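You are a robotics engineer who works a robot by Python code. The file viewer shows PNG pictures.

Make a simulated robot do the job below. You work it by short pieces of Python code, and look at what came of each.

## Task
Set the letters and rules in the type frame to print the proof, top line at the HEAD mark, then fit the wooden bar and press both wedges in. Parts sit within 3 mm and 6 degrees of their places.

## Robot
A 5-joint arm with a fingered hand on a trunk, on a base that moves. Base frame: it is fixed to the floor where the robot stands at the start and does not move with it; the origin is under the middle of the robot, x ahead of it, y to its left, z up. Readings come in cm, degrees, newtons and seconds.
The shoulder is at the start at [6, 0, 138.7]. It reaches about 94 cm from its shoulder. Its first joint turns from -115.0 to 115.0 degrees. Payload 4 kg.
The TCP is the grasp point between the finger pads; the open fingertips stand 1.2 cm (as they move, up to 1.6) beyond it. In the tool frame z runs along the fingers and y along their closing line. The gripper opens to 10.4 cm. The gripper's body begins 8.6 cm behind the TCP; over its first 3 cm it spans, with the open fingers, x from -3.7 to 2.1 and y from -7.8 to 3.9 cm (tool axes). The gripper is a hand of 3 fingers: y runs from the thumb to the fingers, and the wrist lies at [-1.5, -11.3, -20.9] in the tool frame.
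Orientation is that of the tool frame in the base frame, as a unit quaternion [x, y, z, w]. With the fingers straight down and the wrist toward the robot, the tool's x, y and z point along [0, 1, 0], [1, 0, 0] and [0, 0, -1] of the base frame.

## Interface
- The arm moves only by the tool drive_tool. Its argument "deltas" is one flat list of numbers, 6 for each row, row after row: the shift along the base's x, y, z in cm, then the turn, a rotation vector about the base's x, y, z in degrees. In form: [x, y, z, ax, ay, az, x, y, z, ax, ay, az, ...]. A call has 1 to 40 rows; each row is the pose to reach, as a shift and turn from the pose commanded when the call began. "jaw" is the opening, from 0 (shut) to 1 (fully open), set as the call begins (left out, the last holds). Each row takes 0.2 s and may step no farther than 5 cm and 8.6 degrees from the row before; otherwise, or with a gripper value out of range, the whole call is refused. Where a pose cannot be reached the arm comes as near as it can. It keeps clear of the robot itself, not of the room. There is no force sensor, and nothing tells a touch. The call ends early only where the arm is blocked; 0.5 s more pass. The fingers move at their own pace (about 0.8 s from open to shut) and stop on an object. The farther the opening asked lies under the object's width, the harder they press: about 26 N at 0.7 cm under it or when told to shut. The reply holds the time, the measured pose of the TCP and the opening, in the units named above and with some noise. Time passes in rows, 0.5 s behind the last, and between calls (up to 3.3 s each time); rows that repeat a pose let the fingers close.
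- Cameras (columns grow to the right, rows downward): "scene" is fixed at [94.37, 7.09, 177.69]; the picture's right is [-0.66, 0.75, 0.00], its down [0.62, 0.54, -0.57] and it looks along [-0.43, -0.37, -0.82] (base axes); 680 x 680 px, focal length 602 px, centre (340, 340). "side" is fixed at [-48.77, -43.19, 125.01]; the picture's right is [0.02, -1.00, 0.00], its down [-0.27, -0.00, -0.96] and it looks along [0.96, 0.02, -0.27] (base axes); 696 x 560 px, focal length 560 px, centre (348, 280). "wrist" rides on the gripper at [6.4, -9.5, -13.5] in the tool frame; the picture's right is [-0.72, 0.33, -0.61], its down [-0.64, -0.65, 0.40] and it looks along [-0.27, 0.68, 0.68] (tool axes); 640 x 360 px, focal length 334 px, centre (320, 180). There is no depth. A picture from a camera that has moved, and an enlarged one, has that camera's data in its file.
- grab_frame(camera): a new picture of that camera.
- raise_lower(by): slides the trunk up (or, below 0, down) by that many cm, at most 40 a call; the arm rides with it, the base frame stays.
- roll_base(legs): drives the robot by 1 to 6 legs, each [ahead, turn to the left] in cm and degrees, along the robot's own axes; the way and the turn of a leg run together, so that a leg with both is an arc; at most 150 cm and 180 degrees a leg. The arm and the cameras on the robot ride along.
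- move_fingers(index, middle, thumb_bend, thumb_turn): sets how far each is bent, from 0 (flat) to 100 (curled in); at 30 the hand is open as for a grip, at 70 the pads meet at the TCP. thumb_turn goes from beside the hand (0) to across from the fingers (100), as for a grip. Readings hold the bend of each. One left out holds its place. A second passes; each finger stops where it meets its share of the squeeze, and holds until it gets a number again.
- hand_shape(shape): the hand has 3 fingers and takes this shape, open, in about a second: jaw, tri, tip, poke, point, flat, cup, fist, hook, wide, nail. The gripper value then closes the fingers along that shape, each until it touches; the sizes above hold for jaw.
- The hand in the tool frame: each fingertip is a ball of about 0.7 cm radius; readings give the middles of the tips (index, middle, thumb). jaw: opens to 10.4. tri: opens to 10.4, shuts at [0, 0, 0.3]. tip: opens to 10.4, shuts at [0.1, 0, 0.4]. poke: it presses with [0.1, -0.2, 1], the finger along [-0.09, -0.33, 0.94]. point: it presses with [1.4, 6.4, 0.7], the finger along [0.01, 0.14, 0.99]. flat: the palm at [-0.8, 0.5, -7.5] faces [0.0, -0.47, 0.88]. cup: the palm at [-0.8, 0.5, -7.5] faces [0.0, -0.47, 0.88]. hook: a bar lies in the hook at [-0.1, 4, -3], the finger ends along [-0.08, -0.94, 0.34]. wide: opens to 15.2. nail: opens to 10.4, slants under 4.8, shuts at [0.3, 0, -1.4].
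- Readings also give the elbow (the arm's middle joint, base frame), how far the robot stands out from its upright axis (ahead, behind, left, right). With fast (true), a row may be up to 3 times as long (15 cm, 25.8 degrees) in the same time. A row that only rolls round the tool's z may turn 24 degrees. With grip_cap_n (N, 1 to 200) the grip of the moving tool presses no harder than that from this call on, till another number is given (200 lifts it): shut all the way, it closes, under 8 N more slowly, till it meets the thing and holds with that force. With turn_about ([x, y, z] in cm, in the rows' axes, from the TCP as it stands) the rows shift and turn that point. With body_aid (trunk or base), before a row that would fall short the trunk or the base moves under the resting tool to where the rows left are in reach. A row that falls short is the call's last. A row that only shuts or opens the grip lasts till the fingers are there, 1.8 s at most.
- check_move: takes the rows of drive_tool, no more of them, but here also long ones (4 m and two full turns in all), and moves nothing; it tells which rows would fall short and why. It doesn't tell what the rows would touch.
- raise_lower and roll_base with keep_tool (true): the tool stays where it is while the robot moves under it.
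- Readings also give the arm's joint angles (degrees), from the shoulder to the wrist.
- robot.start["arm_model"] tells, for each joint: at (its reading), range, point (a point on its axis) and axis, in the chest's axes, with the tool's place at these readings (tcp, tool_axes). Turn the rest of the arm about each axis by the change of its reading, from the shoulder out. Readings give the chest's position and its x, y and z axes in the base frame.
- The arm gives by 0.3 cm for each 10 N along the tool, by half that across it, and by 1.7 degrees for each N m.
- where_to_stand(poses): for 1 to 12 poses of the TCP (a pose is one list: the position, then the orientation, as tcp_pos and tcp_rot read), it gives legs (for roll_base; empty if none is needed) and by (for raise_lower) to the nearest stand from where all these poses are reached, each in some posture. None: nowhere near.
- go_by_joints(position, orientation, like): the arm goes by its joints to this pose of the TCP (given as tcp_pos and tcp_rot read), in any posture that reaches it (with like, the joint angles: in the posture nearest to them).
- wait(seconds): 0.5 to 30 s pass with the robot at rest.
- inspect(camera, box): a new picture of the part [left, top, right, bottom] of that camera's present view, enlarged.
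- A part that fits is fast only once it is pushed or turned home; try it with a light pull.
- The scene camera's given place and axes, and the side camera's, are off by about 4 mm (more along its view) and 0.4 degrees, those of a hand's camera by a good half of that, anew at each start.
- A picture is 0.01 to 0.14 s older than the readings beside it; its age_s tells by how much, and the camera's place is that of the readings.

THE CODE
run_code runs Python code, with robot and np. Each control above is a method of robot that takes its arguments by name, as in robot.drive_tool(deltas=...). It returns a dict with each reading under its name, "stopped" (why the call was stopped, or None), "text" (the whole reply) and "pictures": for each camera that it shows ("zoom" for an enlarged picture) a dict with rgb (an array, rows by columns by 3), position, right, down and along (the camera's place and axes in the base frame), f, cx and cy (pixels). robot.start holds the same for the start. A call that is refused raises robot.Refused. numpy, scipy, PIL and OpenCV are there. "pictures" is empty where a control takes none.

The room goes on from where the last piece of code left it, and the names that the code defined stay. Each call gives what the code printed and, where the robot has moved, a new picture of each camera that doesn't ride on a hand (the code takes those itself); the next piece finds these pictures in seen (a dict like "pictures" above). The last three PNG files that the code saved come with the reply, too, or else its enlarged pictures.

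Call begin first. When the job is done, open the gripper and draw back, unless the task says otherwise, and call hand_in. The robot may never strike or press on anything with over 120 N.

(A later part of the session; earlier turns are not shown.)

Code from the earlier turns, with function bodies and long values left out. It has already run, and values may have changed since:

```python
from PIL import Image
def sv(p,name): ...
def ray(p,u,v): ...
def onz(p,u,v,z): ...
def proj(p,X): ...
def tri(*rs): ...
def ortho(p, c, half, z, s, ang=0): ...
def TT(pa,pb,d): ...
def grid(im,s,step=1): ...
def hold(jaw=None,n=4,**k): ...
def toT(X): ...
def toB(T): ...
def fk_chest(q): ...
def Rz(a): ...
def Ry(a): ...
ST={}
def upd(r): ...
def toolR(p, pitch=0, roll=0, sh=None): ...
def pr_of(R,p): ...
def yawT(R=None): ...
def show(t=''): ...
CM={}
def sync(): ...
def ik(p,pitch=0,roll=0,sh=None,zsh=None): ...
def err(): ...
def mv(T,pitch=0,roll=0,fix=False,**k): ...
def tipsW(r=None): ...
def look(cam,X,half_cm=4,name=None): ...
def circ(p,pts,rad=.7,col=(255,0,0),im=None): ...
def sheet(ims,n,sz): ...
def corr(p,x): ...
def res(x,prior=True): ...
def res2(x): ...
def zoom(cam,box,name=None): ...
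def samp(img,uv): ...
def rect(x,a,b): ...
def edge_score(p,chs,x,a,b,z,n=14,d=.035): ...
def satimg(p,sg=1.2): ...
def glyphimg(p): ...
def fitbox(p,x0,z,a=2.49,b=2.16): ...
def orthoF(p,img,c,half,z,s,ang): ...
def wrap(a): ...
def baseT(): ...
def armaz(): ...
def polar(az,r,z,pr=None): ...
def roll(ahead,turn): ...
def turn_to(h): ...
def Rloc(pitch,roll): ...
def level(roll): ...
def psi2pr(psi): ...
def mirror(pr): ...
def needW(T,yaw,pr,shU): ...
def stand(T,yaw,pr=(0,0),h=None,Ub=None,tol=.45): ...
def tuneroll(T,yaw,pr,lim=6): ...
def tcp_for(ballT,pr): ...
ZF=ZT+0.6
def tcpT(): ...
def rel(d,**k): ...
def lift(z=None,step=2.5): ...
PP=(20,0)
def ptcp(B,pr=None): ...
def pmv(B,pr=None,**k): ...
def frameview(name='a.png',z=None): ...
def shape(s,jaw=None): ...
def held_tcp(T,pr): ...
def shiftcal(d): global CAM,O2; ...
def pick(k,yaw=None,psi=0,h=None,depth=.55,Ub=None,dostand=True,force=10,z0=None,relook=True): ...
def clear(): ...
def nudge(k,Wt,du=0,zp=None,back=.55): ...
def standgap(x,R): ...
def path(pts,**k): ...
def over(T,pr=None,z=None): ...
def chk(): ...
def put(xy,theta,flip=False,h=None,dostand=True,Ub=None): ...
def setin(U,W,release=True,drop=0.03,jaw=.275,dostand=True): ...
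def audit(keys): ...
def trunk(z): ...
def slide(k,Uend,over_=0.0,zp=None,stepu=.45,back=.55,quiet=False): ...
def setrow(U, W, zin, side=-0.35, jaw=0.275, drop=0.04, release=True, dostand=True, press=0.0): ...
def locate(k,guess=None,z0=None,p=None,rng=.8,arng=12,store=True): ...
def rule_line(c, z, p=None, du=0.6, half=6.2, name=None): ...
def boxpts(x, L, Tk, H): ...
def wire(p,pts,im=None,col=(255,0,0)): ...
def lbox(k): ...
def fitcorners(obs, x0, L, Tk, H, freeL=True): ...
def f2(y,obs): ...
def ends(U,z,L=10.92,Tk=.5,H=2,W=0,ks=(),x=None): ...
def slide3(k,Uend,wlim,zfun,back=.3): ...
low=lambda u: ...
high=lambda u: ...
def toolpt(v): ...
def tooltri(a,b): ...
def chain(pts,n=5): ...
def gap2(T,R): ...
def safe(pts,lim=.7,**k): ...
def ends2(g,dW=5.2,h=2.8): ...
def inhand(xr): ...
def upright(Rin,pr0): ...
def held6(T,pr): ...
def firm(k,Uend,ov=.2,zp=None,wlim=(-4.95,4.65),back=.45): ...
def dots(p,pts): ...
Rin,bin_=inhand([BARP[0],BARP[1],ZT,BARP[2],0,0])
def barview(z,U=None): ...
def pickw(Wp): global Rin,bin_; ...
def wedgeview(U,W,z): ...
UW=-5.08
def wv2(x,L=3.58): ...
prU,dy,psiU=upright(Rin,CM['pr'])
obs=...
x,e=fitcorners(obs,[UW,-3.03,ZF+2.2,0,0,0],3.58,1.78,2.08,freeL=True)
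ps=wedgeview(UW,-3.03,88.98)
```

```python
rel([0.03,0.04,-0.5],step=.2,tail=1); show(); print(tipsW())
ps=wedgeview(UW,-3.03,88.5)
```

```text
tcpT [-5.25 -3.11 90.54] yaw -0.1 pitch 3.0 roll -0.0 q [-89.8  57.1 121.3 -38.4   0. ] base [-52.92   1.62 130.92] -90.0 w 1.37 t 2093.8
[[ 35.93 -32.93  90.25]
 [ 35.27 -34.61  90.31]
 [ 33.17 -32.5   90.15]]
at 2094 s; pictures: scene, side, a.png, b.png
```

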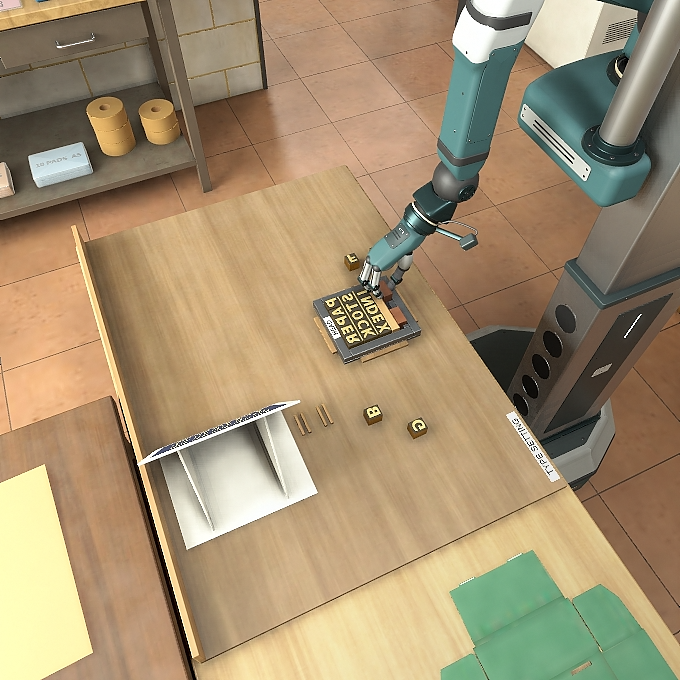

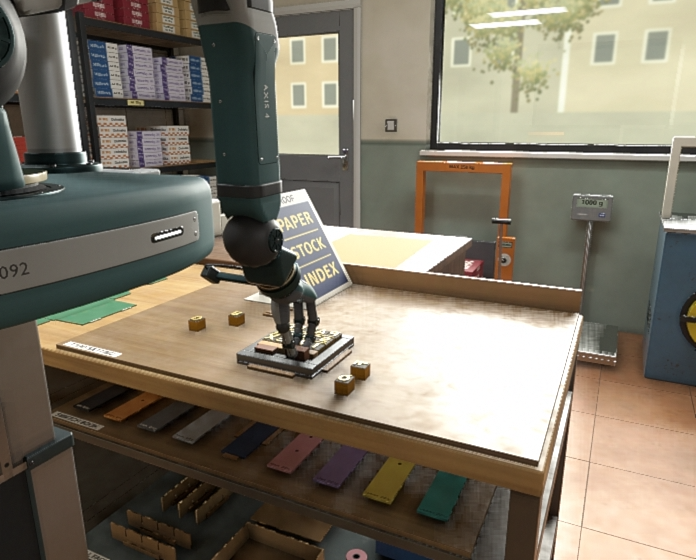

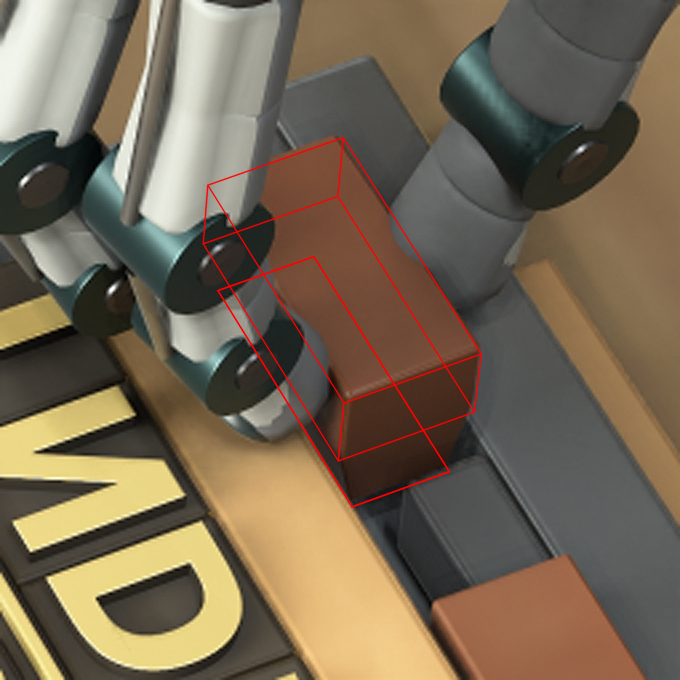

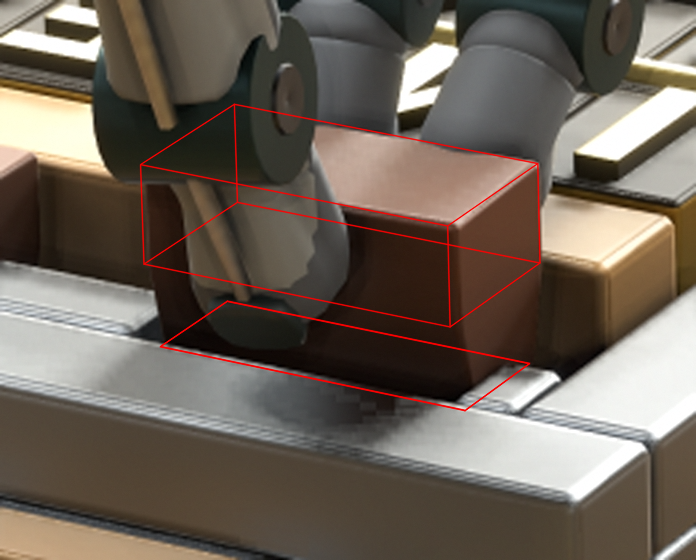

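```python
upd(hold(.225,5)); show()
rel([0,0,1.6],step=.3); lift(); clear(); show()
ps=wedgeview(UW,-3.03,ZF)
frameview('c.png')
```

```text
tcpT [-5.25 -3.11 90.55] yaw -0.1 pitch 3.0 roll -0.0 q [-89.8  57.1 121.3 -38.5   0. ] base [-52.93   1.62 130.92] -90.0 w 2.39 t 2095.6
 tcpT [ -5.73 -26.28  97.02] yaw -26.6 pitch -0.2 roll 0.1 q [-63.5  47.5 117.  -21.4   0.1] base [-52.93   1.62 130.92] -90.0 w 2.39 t 2100.8
at 2101 s; pictures: scene, side, a.png, b.png, c.png
```

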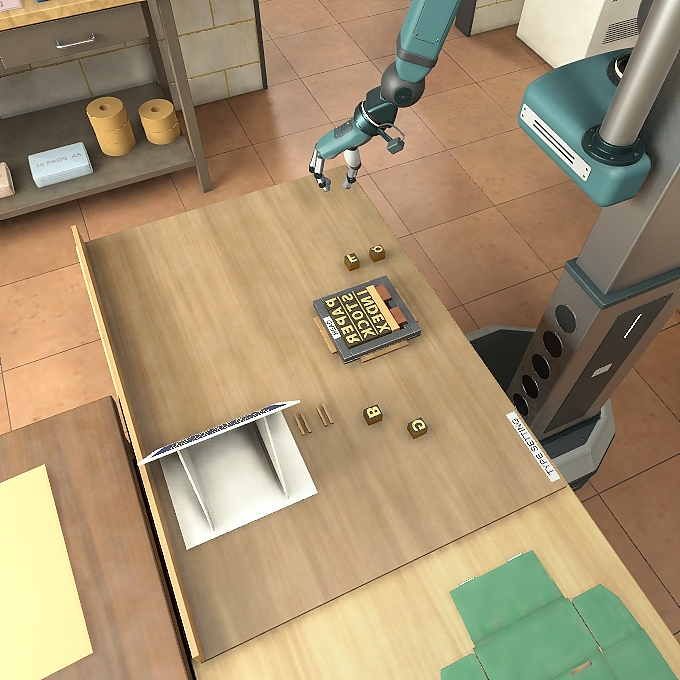

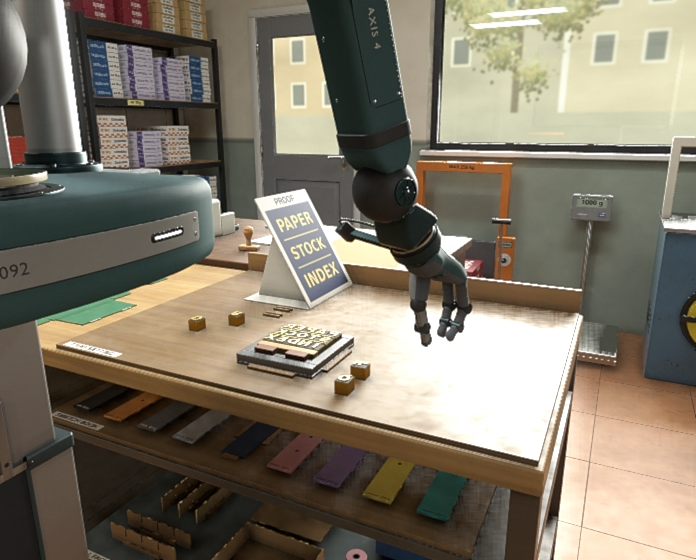

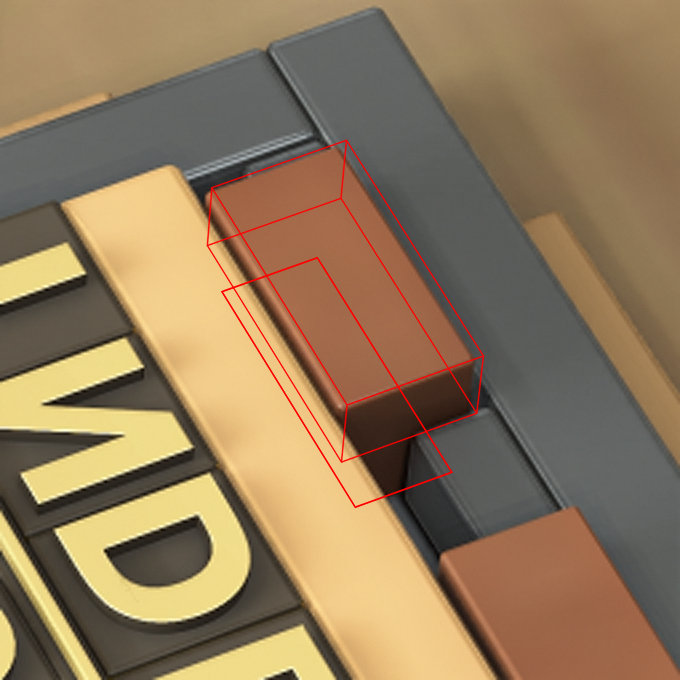

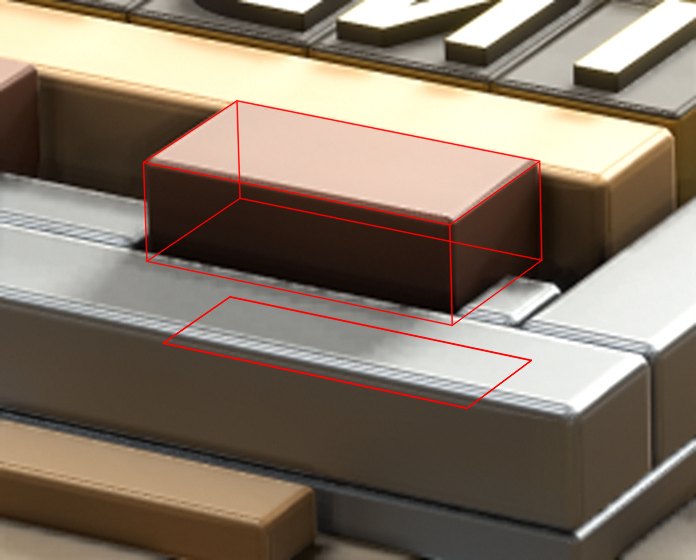

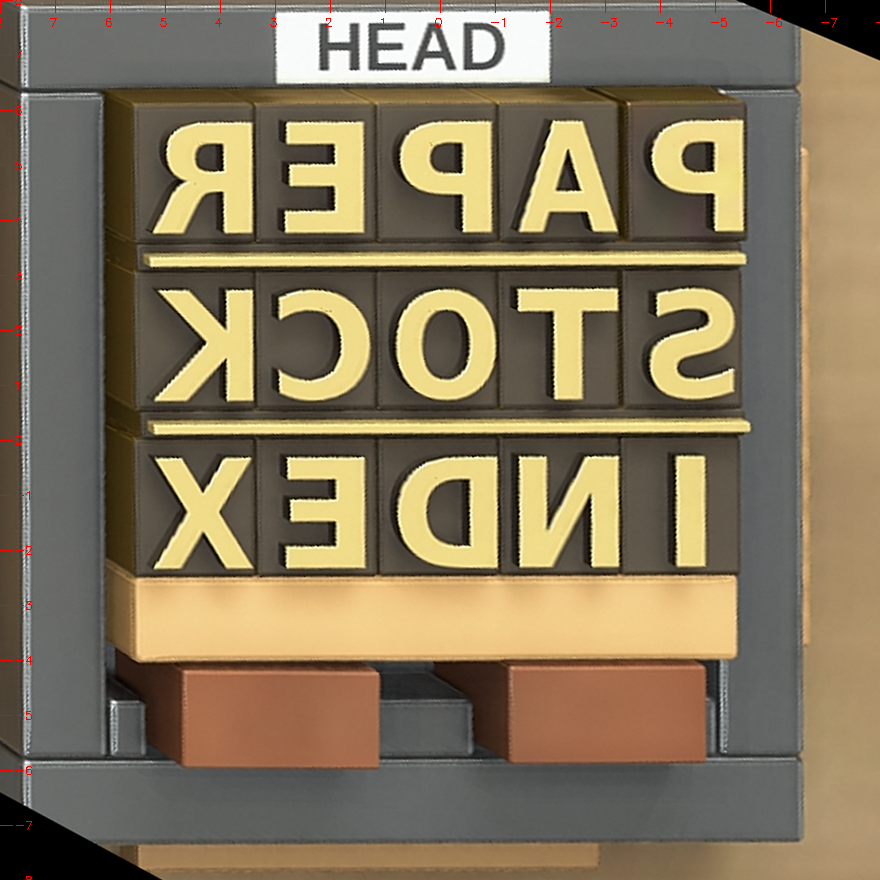

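```python
shape('poke'); print(ST['r']['fingertips'])
B=np.array([-5.0,-3.15,92.0])
over(ptcp(B,PP),PP,z=97)
pmv(B+[0,0,1.5],step=1.5); pmv(B+[0,0,-1.0],step=.5,fix=True); show(); print([toT(t).round(2) for t in tipsW()])
ps=wedgeview(-4.97,-3.03,ZF)
```

```text
[[0.08, 0.35, 0.43], [-0.85, -0.35, -4.43], [0.99, 0.02, -3.85]]
 tcpT [-5.17 -3.46 91.31] yaw -0.3 pitch 19.8 roll -0.3 q [-89.4  63.5 125.9 -66.3  -0.2] base [-52.93   1.62 130.92] -90.0 w 0.0 t 2108.9
[array([-5.02, -3.08, 91.01]), array([-7.17, -4.34, 95.61]), array([-6.8 , -2.79, 95.1 ])]
at 2109 s; pictures: scene, side, a.png, b.png
```

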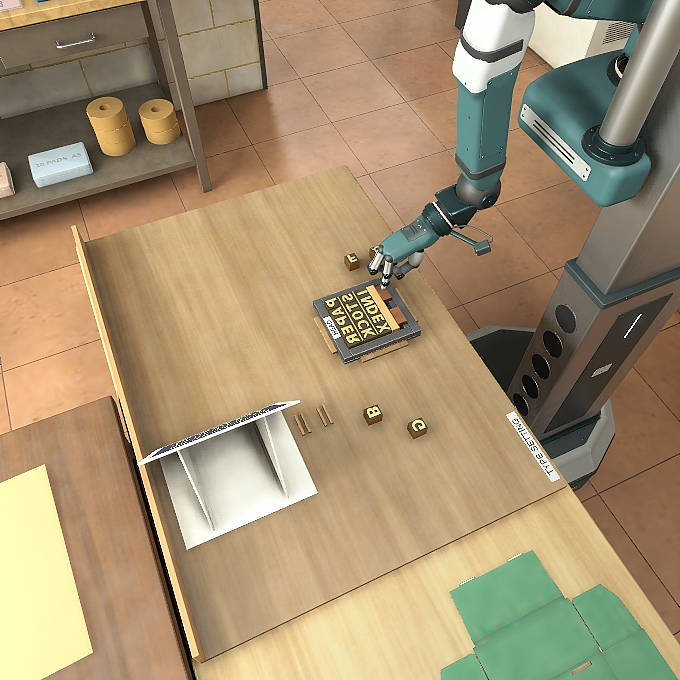

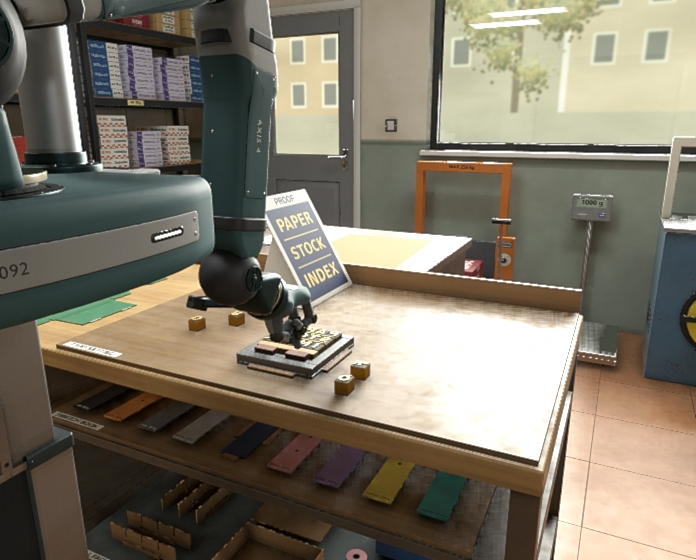

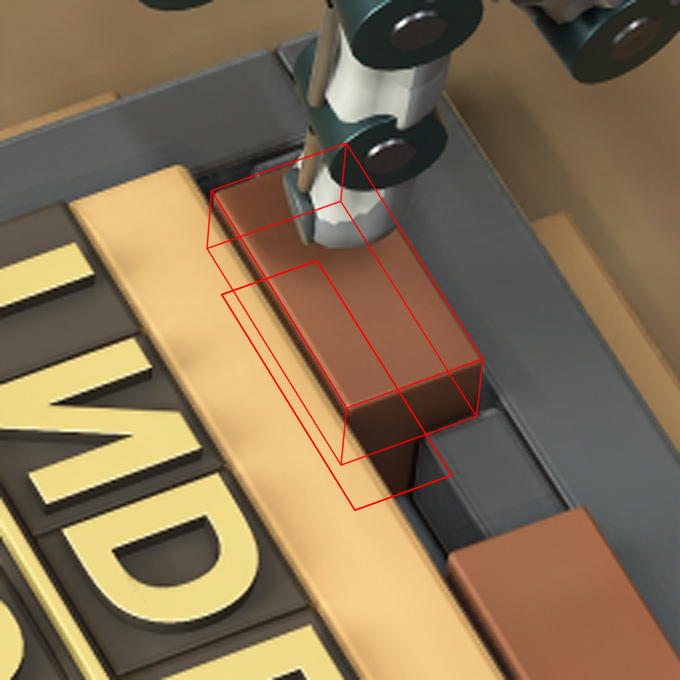

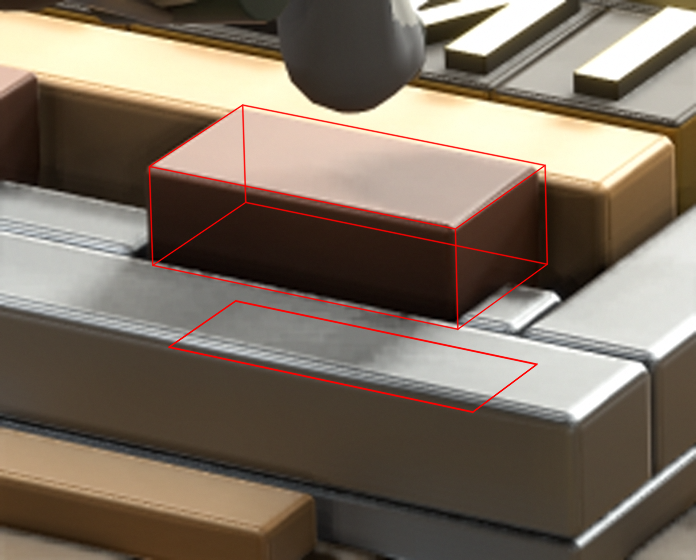

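```python
def press(B,zs):
    for z in zs:
        r=pmv([B[0],B[1],z],step=.2,tail=1)
        e,a=err()
        print(z,'err',np.round(e,2),np.round(a,2),'tip',toT(tipsW()[0]).round(2),ST['r']['fingertips'][0],ST['r'].get('stopped'))
        if ST['r'].get('stopped'): break
press(B,[90.5,90.2,89.9,89.6])
ps=wedgeview(-4.97,-3.03,ZF)
```

```text
90.5 err [-0.05  0.04  0.04] [-0.18  0.26  0.22] tip [-4.99 -2.95 90.56] [0.38, 0.04, 0.33] None
90.2 err [-0.03  0.07  0.01] [-0.02  0.22  0.25] tip [-5.06 -3.08 90.27] [0.21, -0.01, 0.27] None
89.9 err [-0.03  0.08  0.28] [-0.08 -0.11  0.17] tip [-5.18 -3.1  90.19] [0.18, -0.14, 0.28] None
89.6 err [-0.18  0.11  0.57] [-0.12 -0.26 -0.  ] tip [-5.1  -3.05 90.23] [0.27, 0.09, 0.31] None
at 2113 s; pictures: scene, side, a.png, b.png
```

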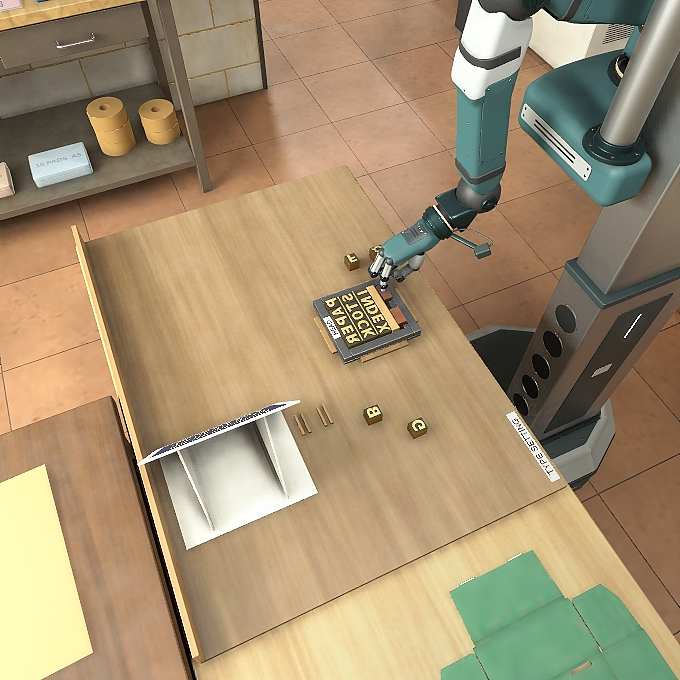

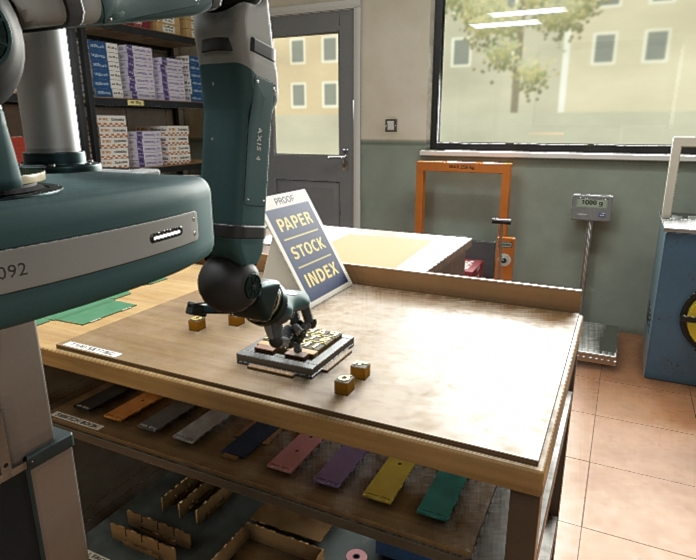

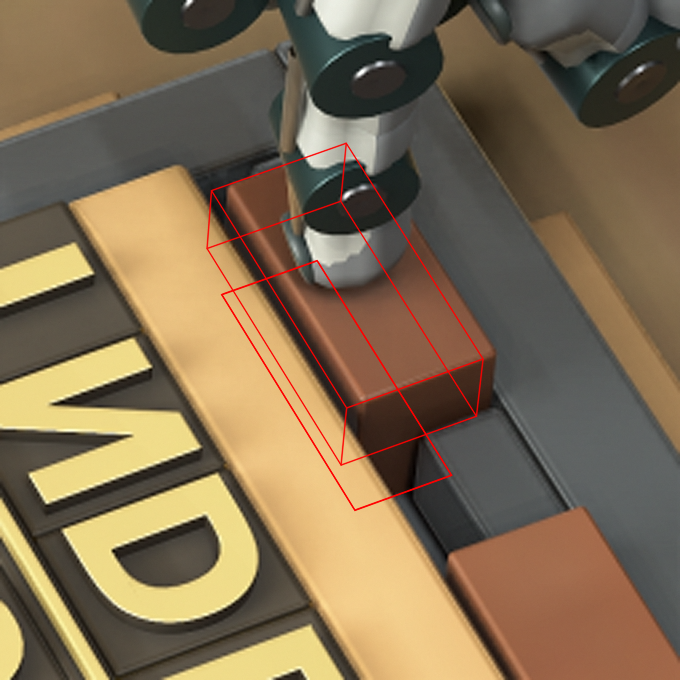

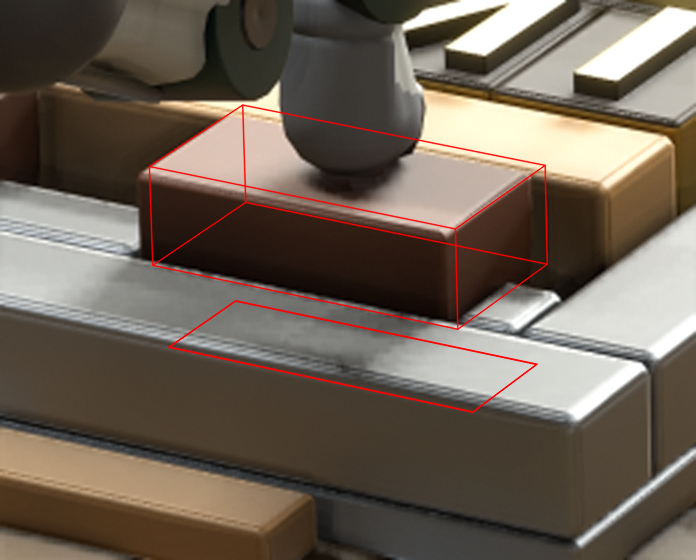

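```python
press(B,[89.35]); upd(hold(None,3))
ps=wedgeview(-5.15,-3.03,ZF); Image.open('b.png').save('c.png')
pmv([B[0],B[1],90.6],step=.25); pmv([B[0],B[1],93],step=1,tail=1); show()
ps=wedgeview(-5.15,-3.03,ZF)
```

```text
89.35 err [-0.19  0.12  0.78] [-0.14 -0.44 -0.05] tip [-5.13 -3.11 90.13] [0.21, 0.05, 0.36] None
 tcpT [-5.2  -3.26 93.39] yaw -0.3 pitch 19.8 roll -0.3 q [-89.5  59.8 128.2 -64.9  -0.2] base [-52.87   1.52 130.99] -90.0 w 0.0 t 2117.8
at 2118 s; pictures: scene, side, c.png, a.png, b.png
```

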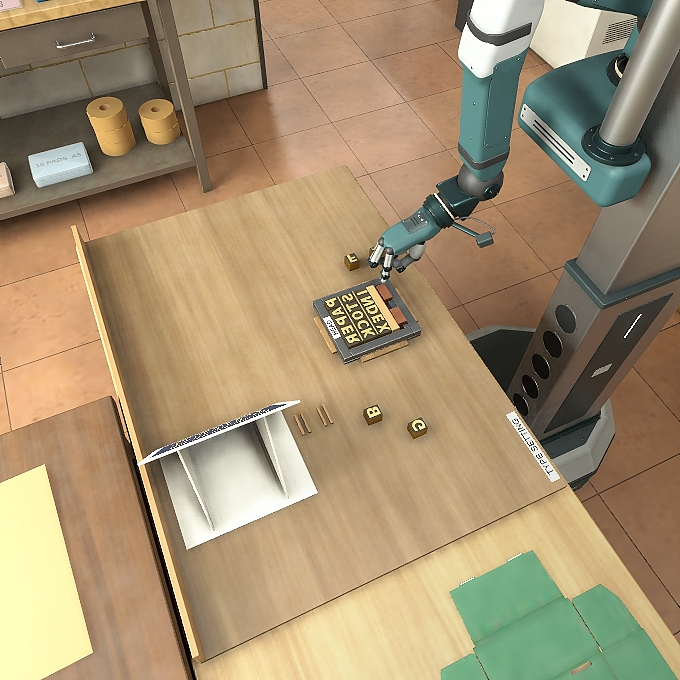

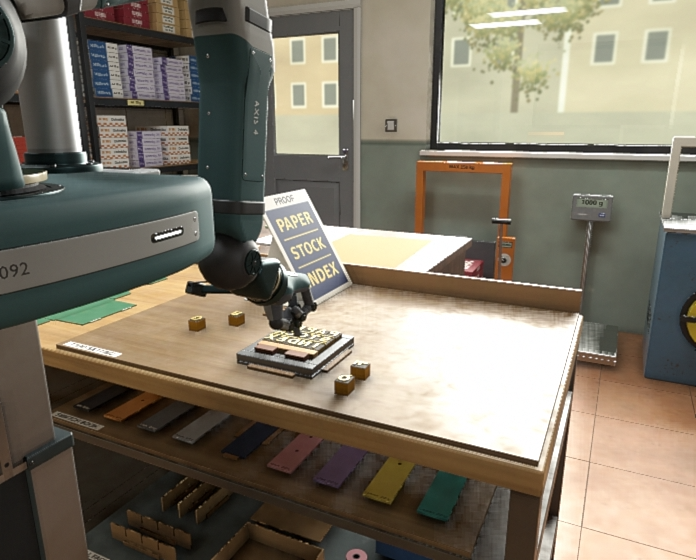

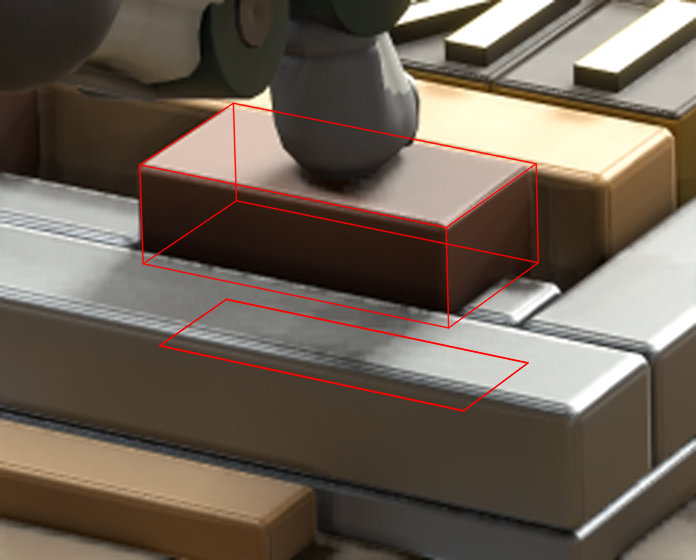

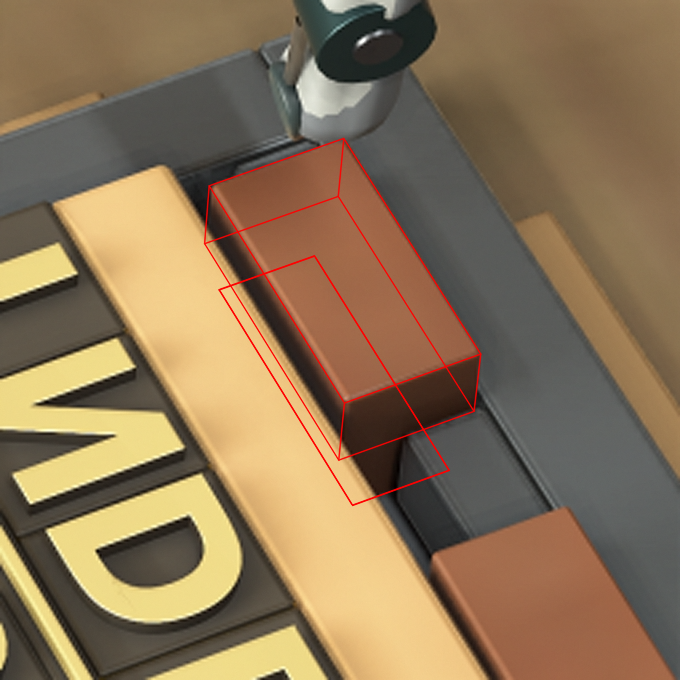

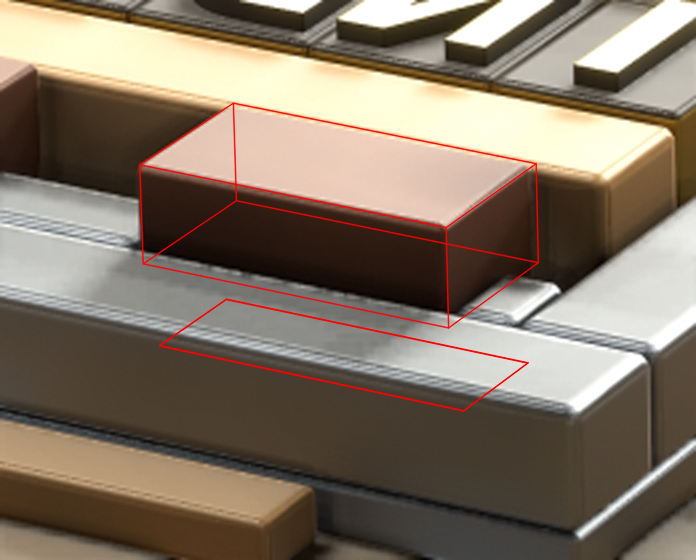

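```python
B=np.array([-5.08,2.85,93.0])
pmv(B,step=1.5); pmv([B[0],B[1],91.0],step=.5,fix=True); show(); print(toT(tipsW()[0]).round(2))
ps=wedgeview(-5.15,2.96,ZF); Image.open('a.png').save('c.png')
press(B,[90.5,90.2,90.05])
ps=wedgeview(-5.15,2.96,ZF)
```

```text
tcpT [-4.96  2.67 91.35] yaw 6.7 pitch 19.8 roll -0.1 q [-96.7  63.4 124.8 -65.1  -0.1] base [-52.88   1.52 130.99] -90.0 w 0.0 t 2121.8
[-4.75  2.82 91.12]
90.5 err [ 0.29 -0.06 -0.  ] [-0.02  0.2   0.03] tip [-4.65  2.86 90.59] [0.13, 0.13, 0.29] None
90.2 err [ 0.34 -0.12 -0.07] [-0.02  0.2   0.03] tip [-4.58  2.83 90.22] [0.13, 0.13, 0.29] None
90.05 err [0.13 0.04 0.07] [0.04 0.11 0.04] tip [-4.84  2.89 90.21] [0.13, 0.13, 0.29] None
at 2124 s; pictures: scene, side, c.png, a.png, b.png
```

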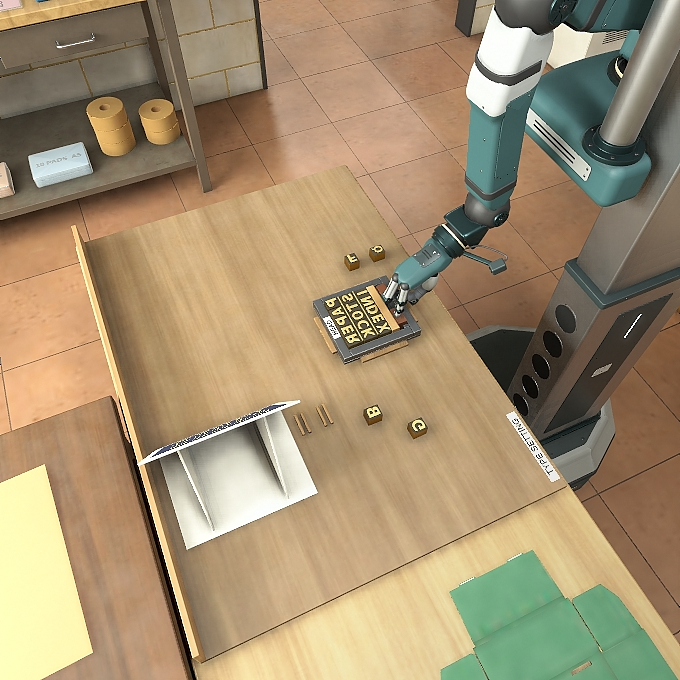

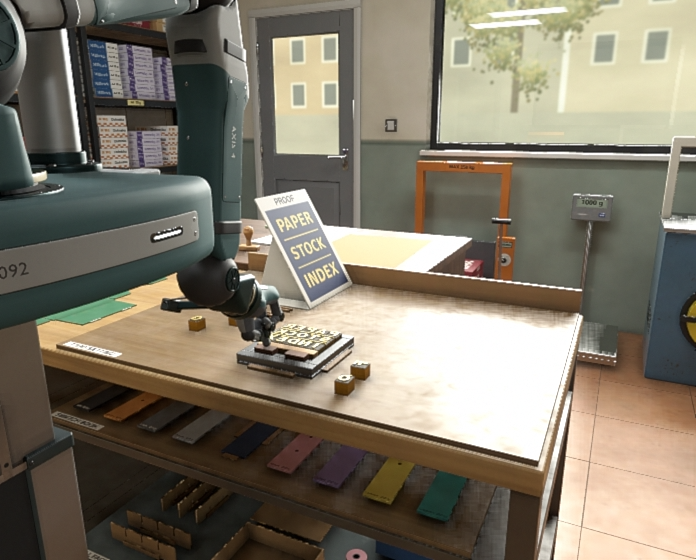

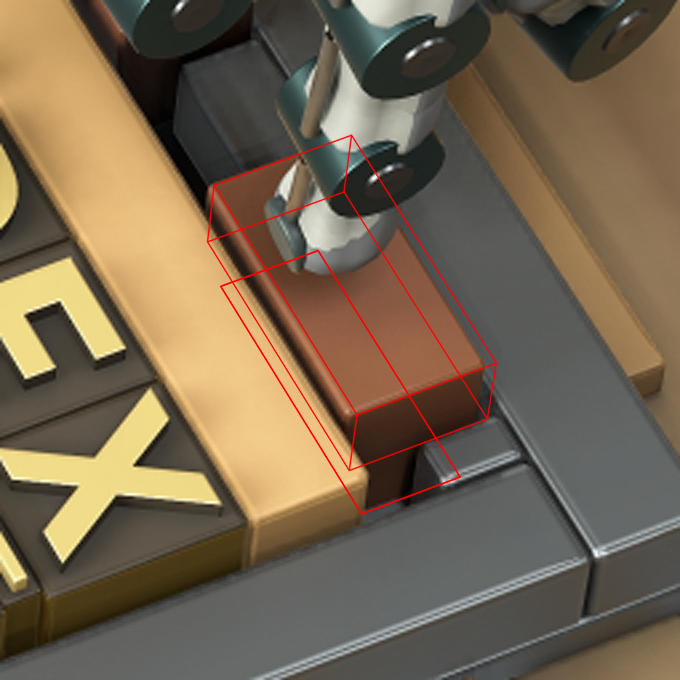

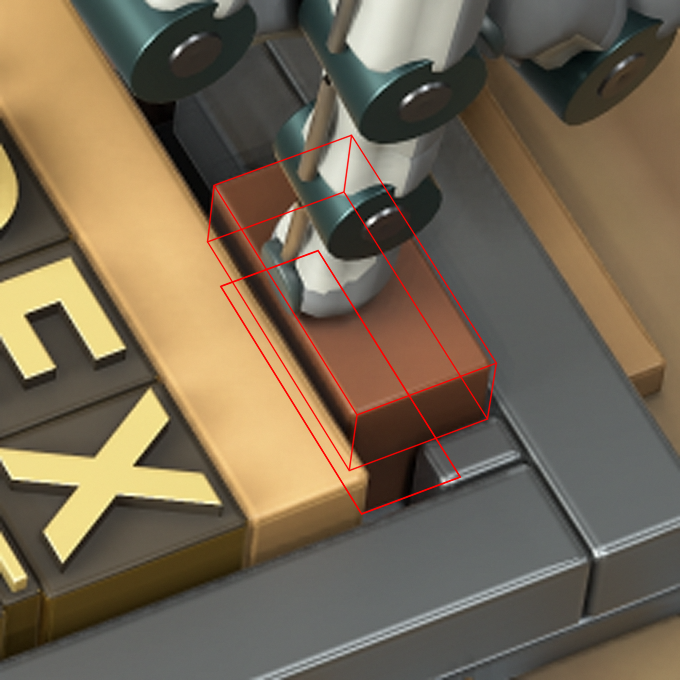

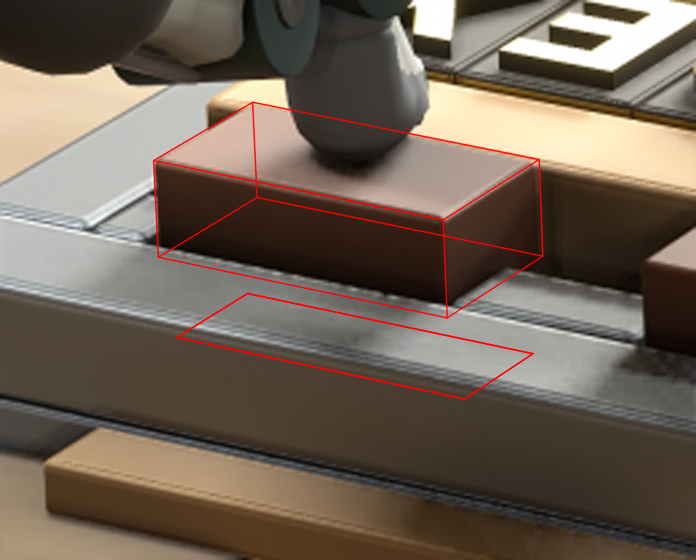

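```python
press(B,[89.8,89.55,89.35]); upd(hold(None,3))
ps=wedgeview(-5.15,2.96,ZF); Image.open('b.png').save('c.png')
pmv([B[0],B[1],90.6],step=.25); pmv([B[0],B[1],94],step=1,tail=1); show()
ps=wedgeview(-5.15,2.96,ZF)
```

```text
89.8 err [0.18 0.07 0.32] [ 0.1  -0.38  0.24] tip [-5.01  3.03 90.14] [0.25, -0.08, 0.29] None
89.55 err [0.25 0.18 0.6 ] [-0.19 -0.53 -0.13] tip [-4.85  3.15 90.28] [0.22, 0.09, 0.24] None
89.35 err [0.24 0.18 0.79] [-0.02 -0.8  -0.05] tip [-4.86  3.14 90.27] [0.22, 0.09, 0.24] None
 tcpT [-4.86  2.68 94.37] yaw 6.7 pitch 20.0 roll 0.0 q [-96.7  58.  128.2 -63.2   0. ] base [-52.9    1.45 131.1 ] -90.0 w 0.0 t 2130.2
at 2130 s; pictures: scene, side, c.png, a.png, b.png
```

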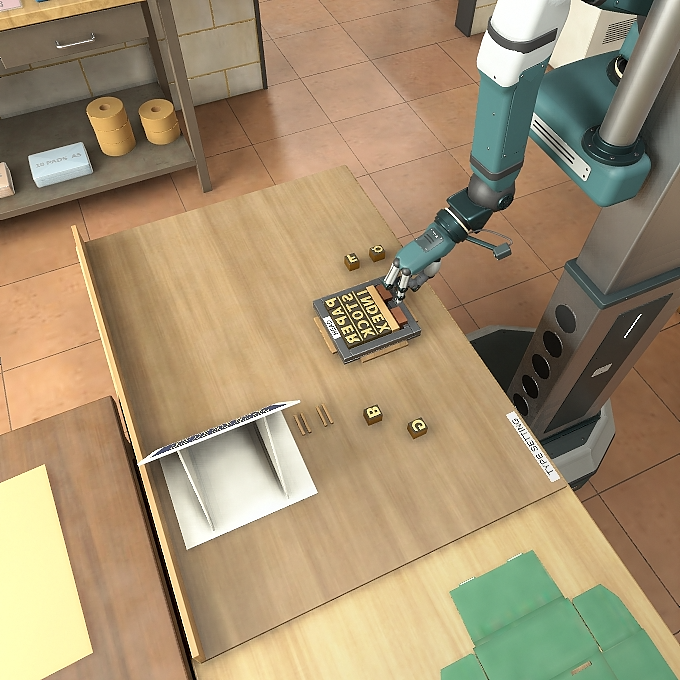

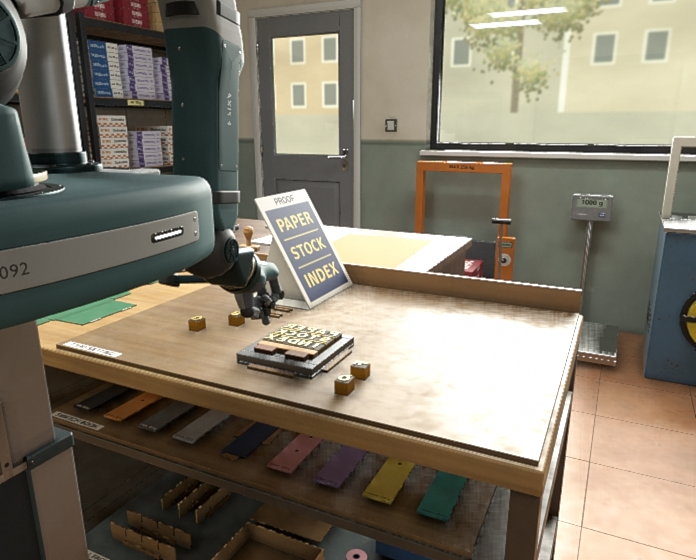

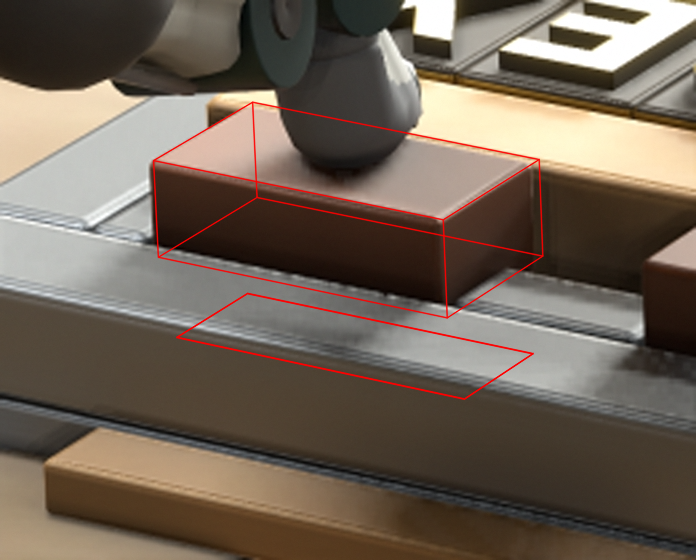

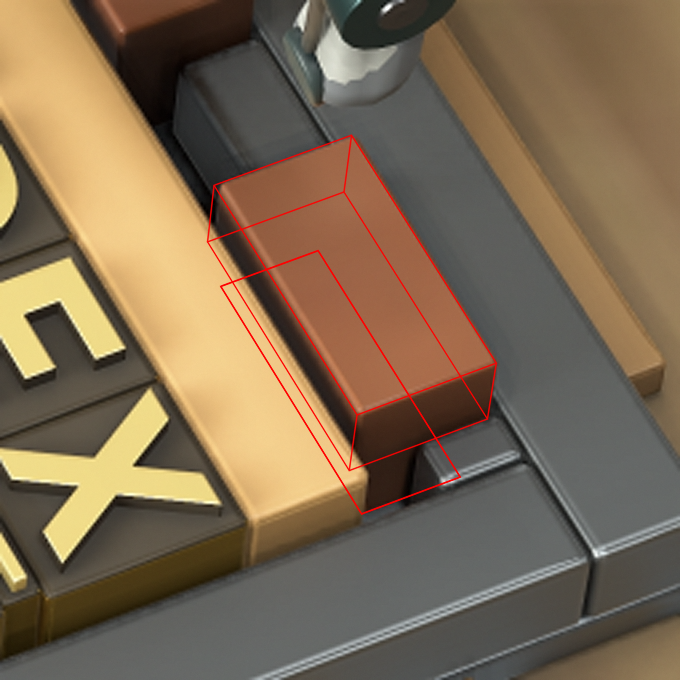

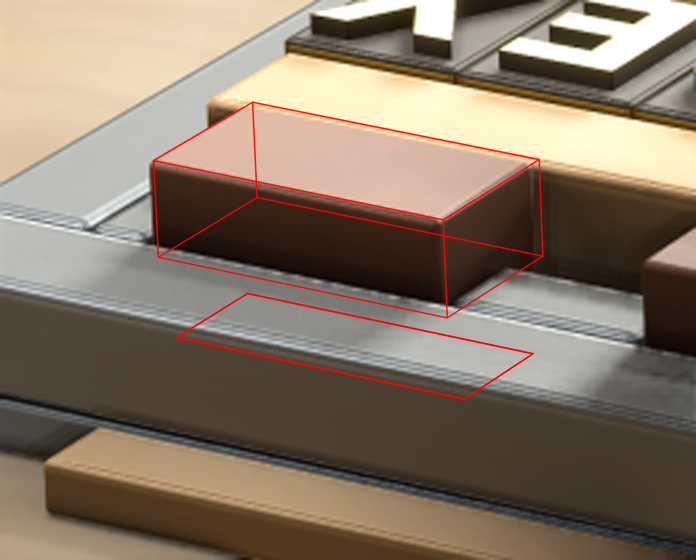

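```python
def nudge_test(W,Wv):
    pmv([-7.6,W,92],step=1); pmv([-7.6,W,89.75],step=.5,fix=True); print('tip',toT(tipsW()[0]).round(2))
    p0=look('scene',toB([-5.15,Wv,ZF+.8]),2.8)
    for U in [-7.1,-6.85,-6.65]:
        pmv([U,W,89.75],step=.15,tail=1); e,a=err(); print(U,np.round(e,2),'tip',toT(tipsW()[0]).round(2),ST['r']['fingertips'][0])
    return p0,wedgeview(-5.15,Wv,ZF)
p0,ps=nudge_test(2.85,2.98)
```

```text
tip [-7.58  3.04 89.76]
-7.1 [-0.13  0.06 -0.11] tip [-7.2   2.87 89.69] [0.21, 0.03, 0.3]
-6.85 [-0.13  0.16 -0.08] tip [-6.99  2.95 89.72] [0.21, 0.03, 0.3]
-6.65 [-0.04  0.17 -0.01] tip [-6.72  3.   89.79] [0.21, 0.03, 0.3]
at 2137 s; pictures: scene, side, a.png, b.png
```

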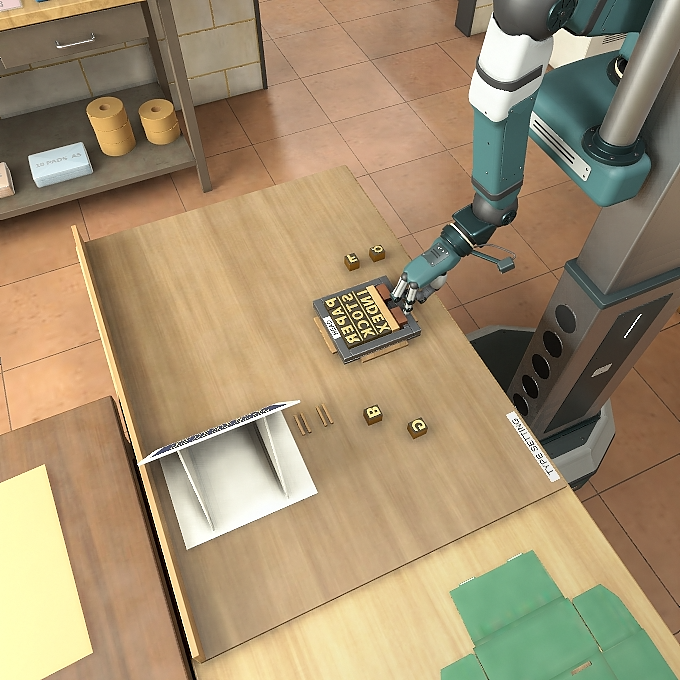

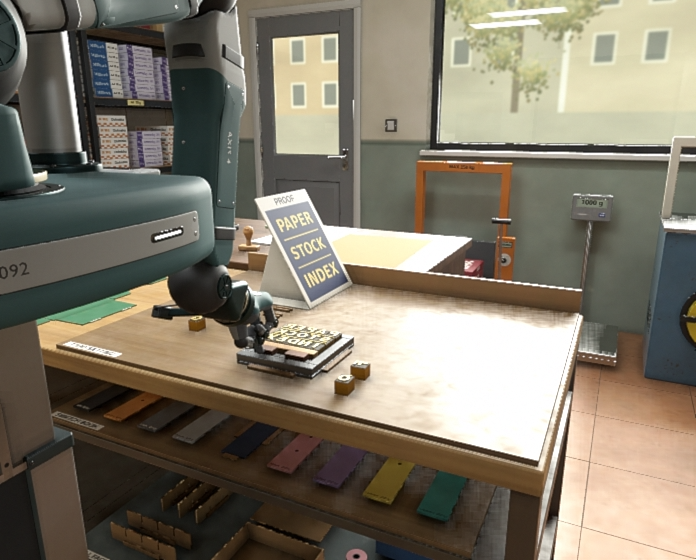

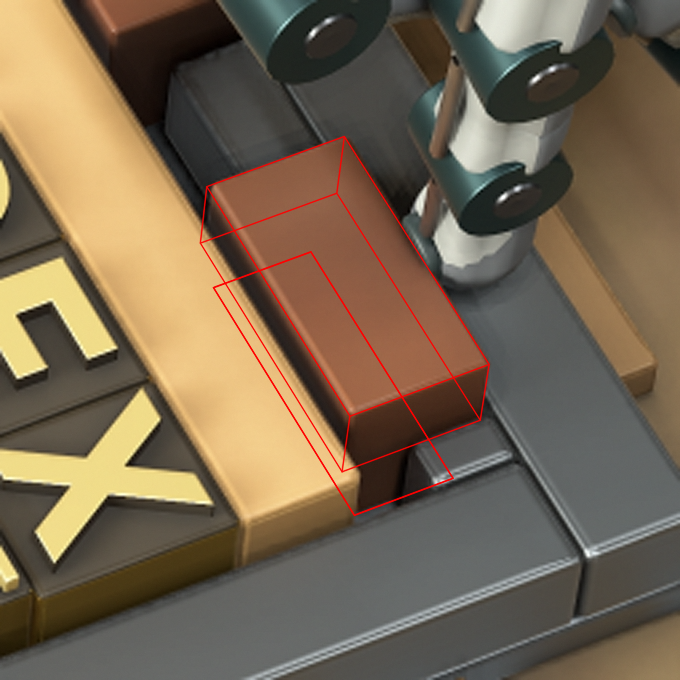

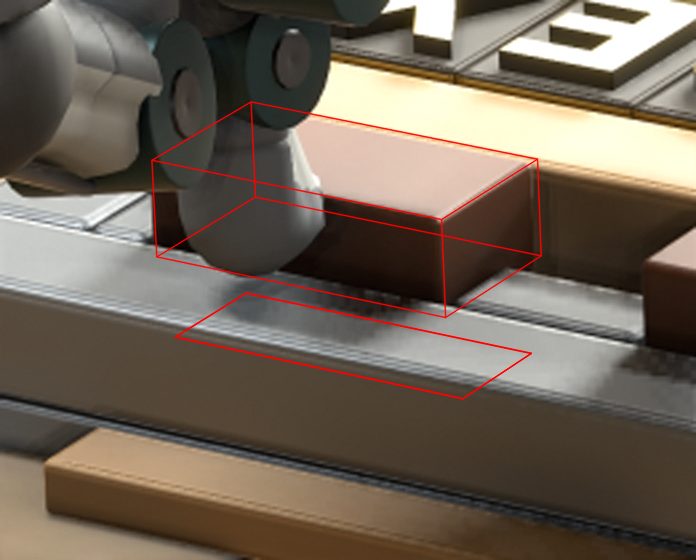

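```python
for U in [-6.52,-6.42]:
    pmv([U,2.85,89.75],step=.15,tail=1); e,a=err(); print(U,np.round(e,2),np.round(a,2),'tip',toT(tipsW()[0]).round(2),ST['r']['fingertips'][0],ST['r'].get('fingers'))
ps=wedgeview(-5.15,2.98,ZF)
print({k:v for k,v in ST['r'].items() if k not in('pictures','text')})
```

```text
-6.52 [-0.07  0.1  -0.04] [0.08 0.37 0.26] tip [-6.89  2.83 89.71] [0.16, -0.29, 0.24] None
-6.42 [-0.16  0.13 -0.04] [0.02 0.47 0.26] tip [-6.87  2.99 89.82] [0.32, -0.21, 0.15] None
{'stopped': None, 't': 2139.1, 'tcp_pos': [35.5, -27.26, 90.03], 'tcp_rot': [0.797, 0.58, 0.099, 0.138], 'grip_width': 0.0, 'shape': 'poke', 'bend': [71.0, 93.0, 100.0, 100.0], 'fingertips': [[0.32, -0.21, 0.15], [-0.91, -0.42, -4.72], [0.64, -0.25, -4.12]], 'joint angles': [-97.0, 66.0, 0.0, 125.6, 0.0, -68.2, -0.2], 'elbow': [21.61, -24.18, 141.27], "joints allow a turn about the tool's z of": [0.0, 0.0], 'trunk travel left (down, up)': [-82.3, 16.7], 'robot x, y, heading': [-7.16, -8.77, -115.2], 'stands out': [28.6, 28.6, 49.6, 32.6], 'chest position': [-6.92, -8.71, 131.1], 'chest axes': [[-0.4243, -0.9055, 0.0001], [0.9055, -0.4243, 0.0002], [-0.0001, 0.0001, 1.0]]}
at 2139 s; pictures: scene, side, a.png, b.png
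```

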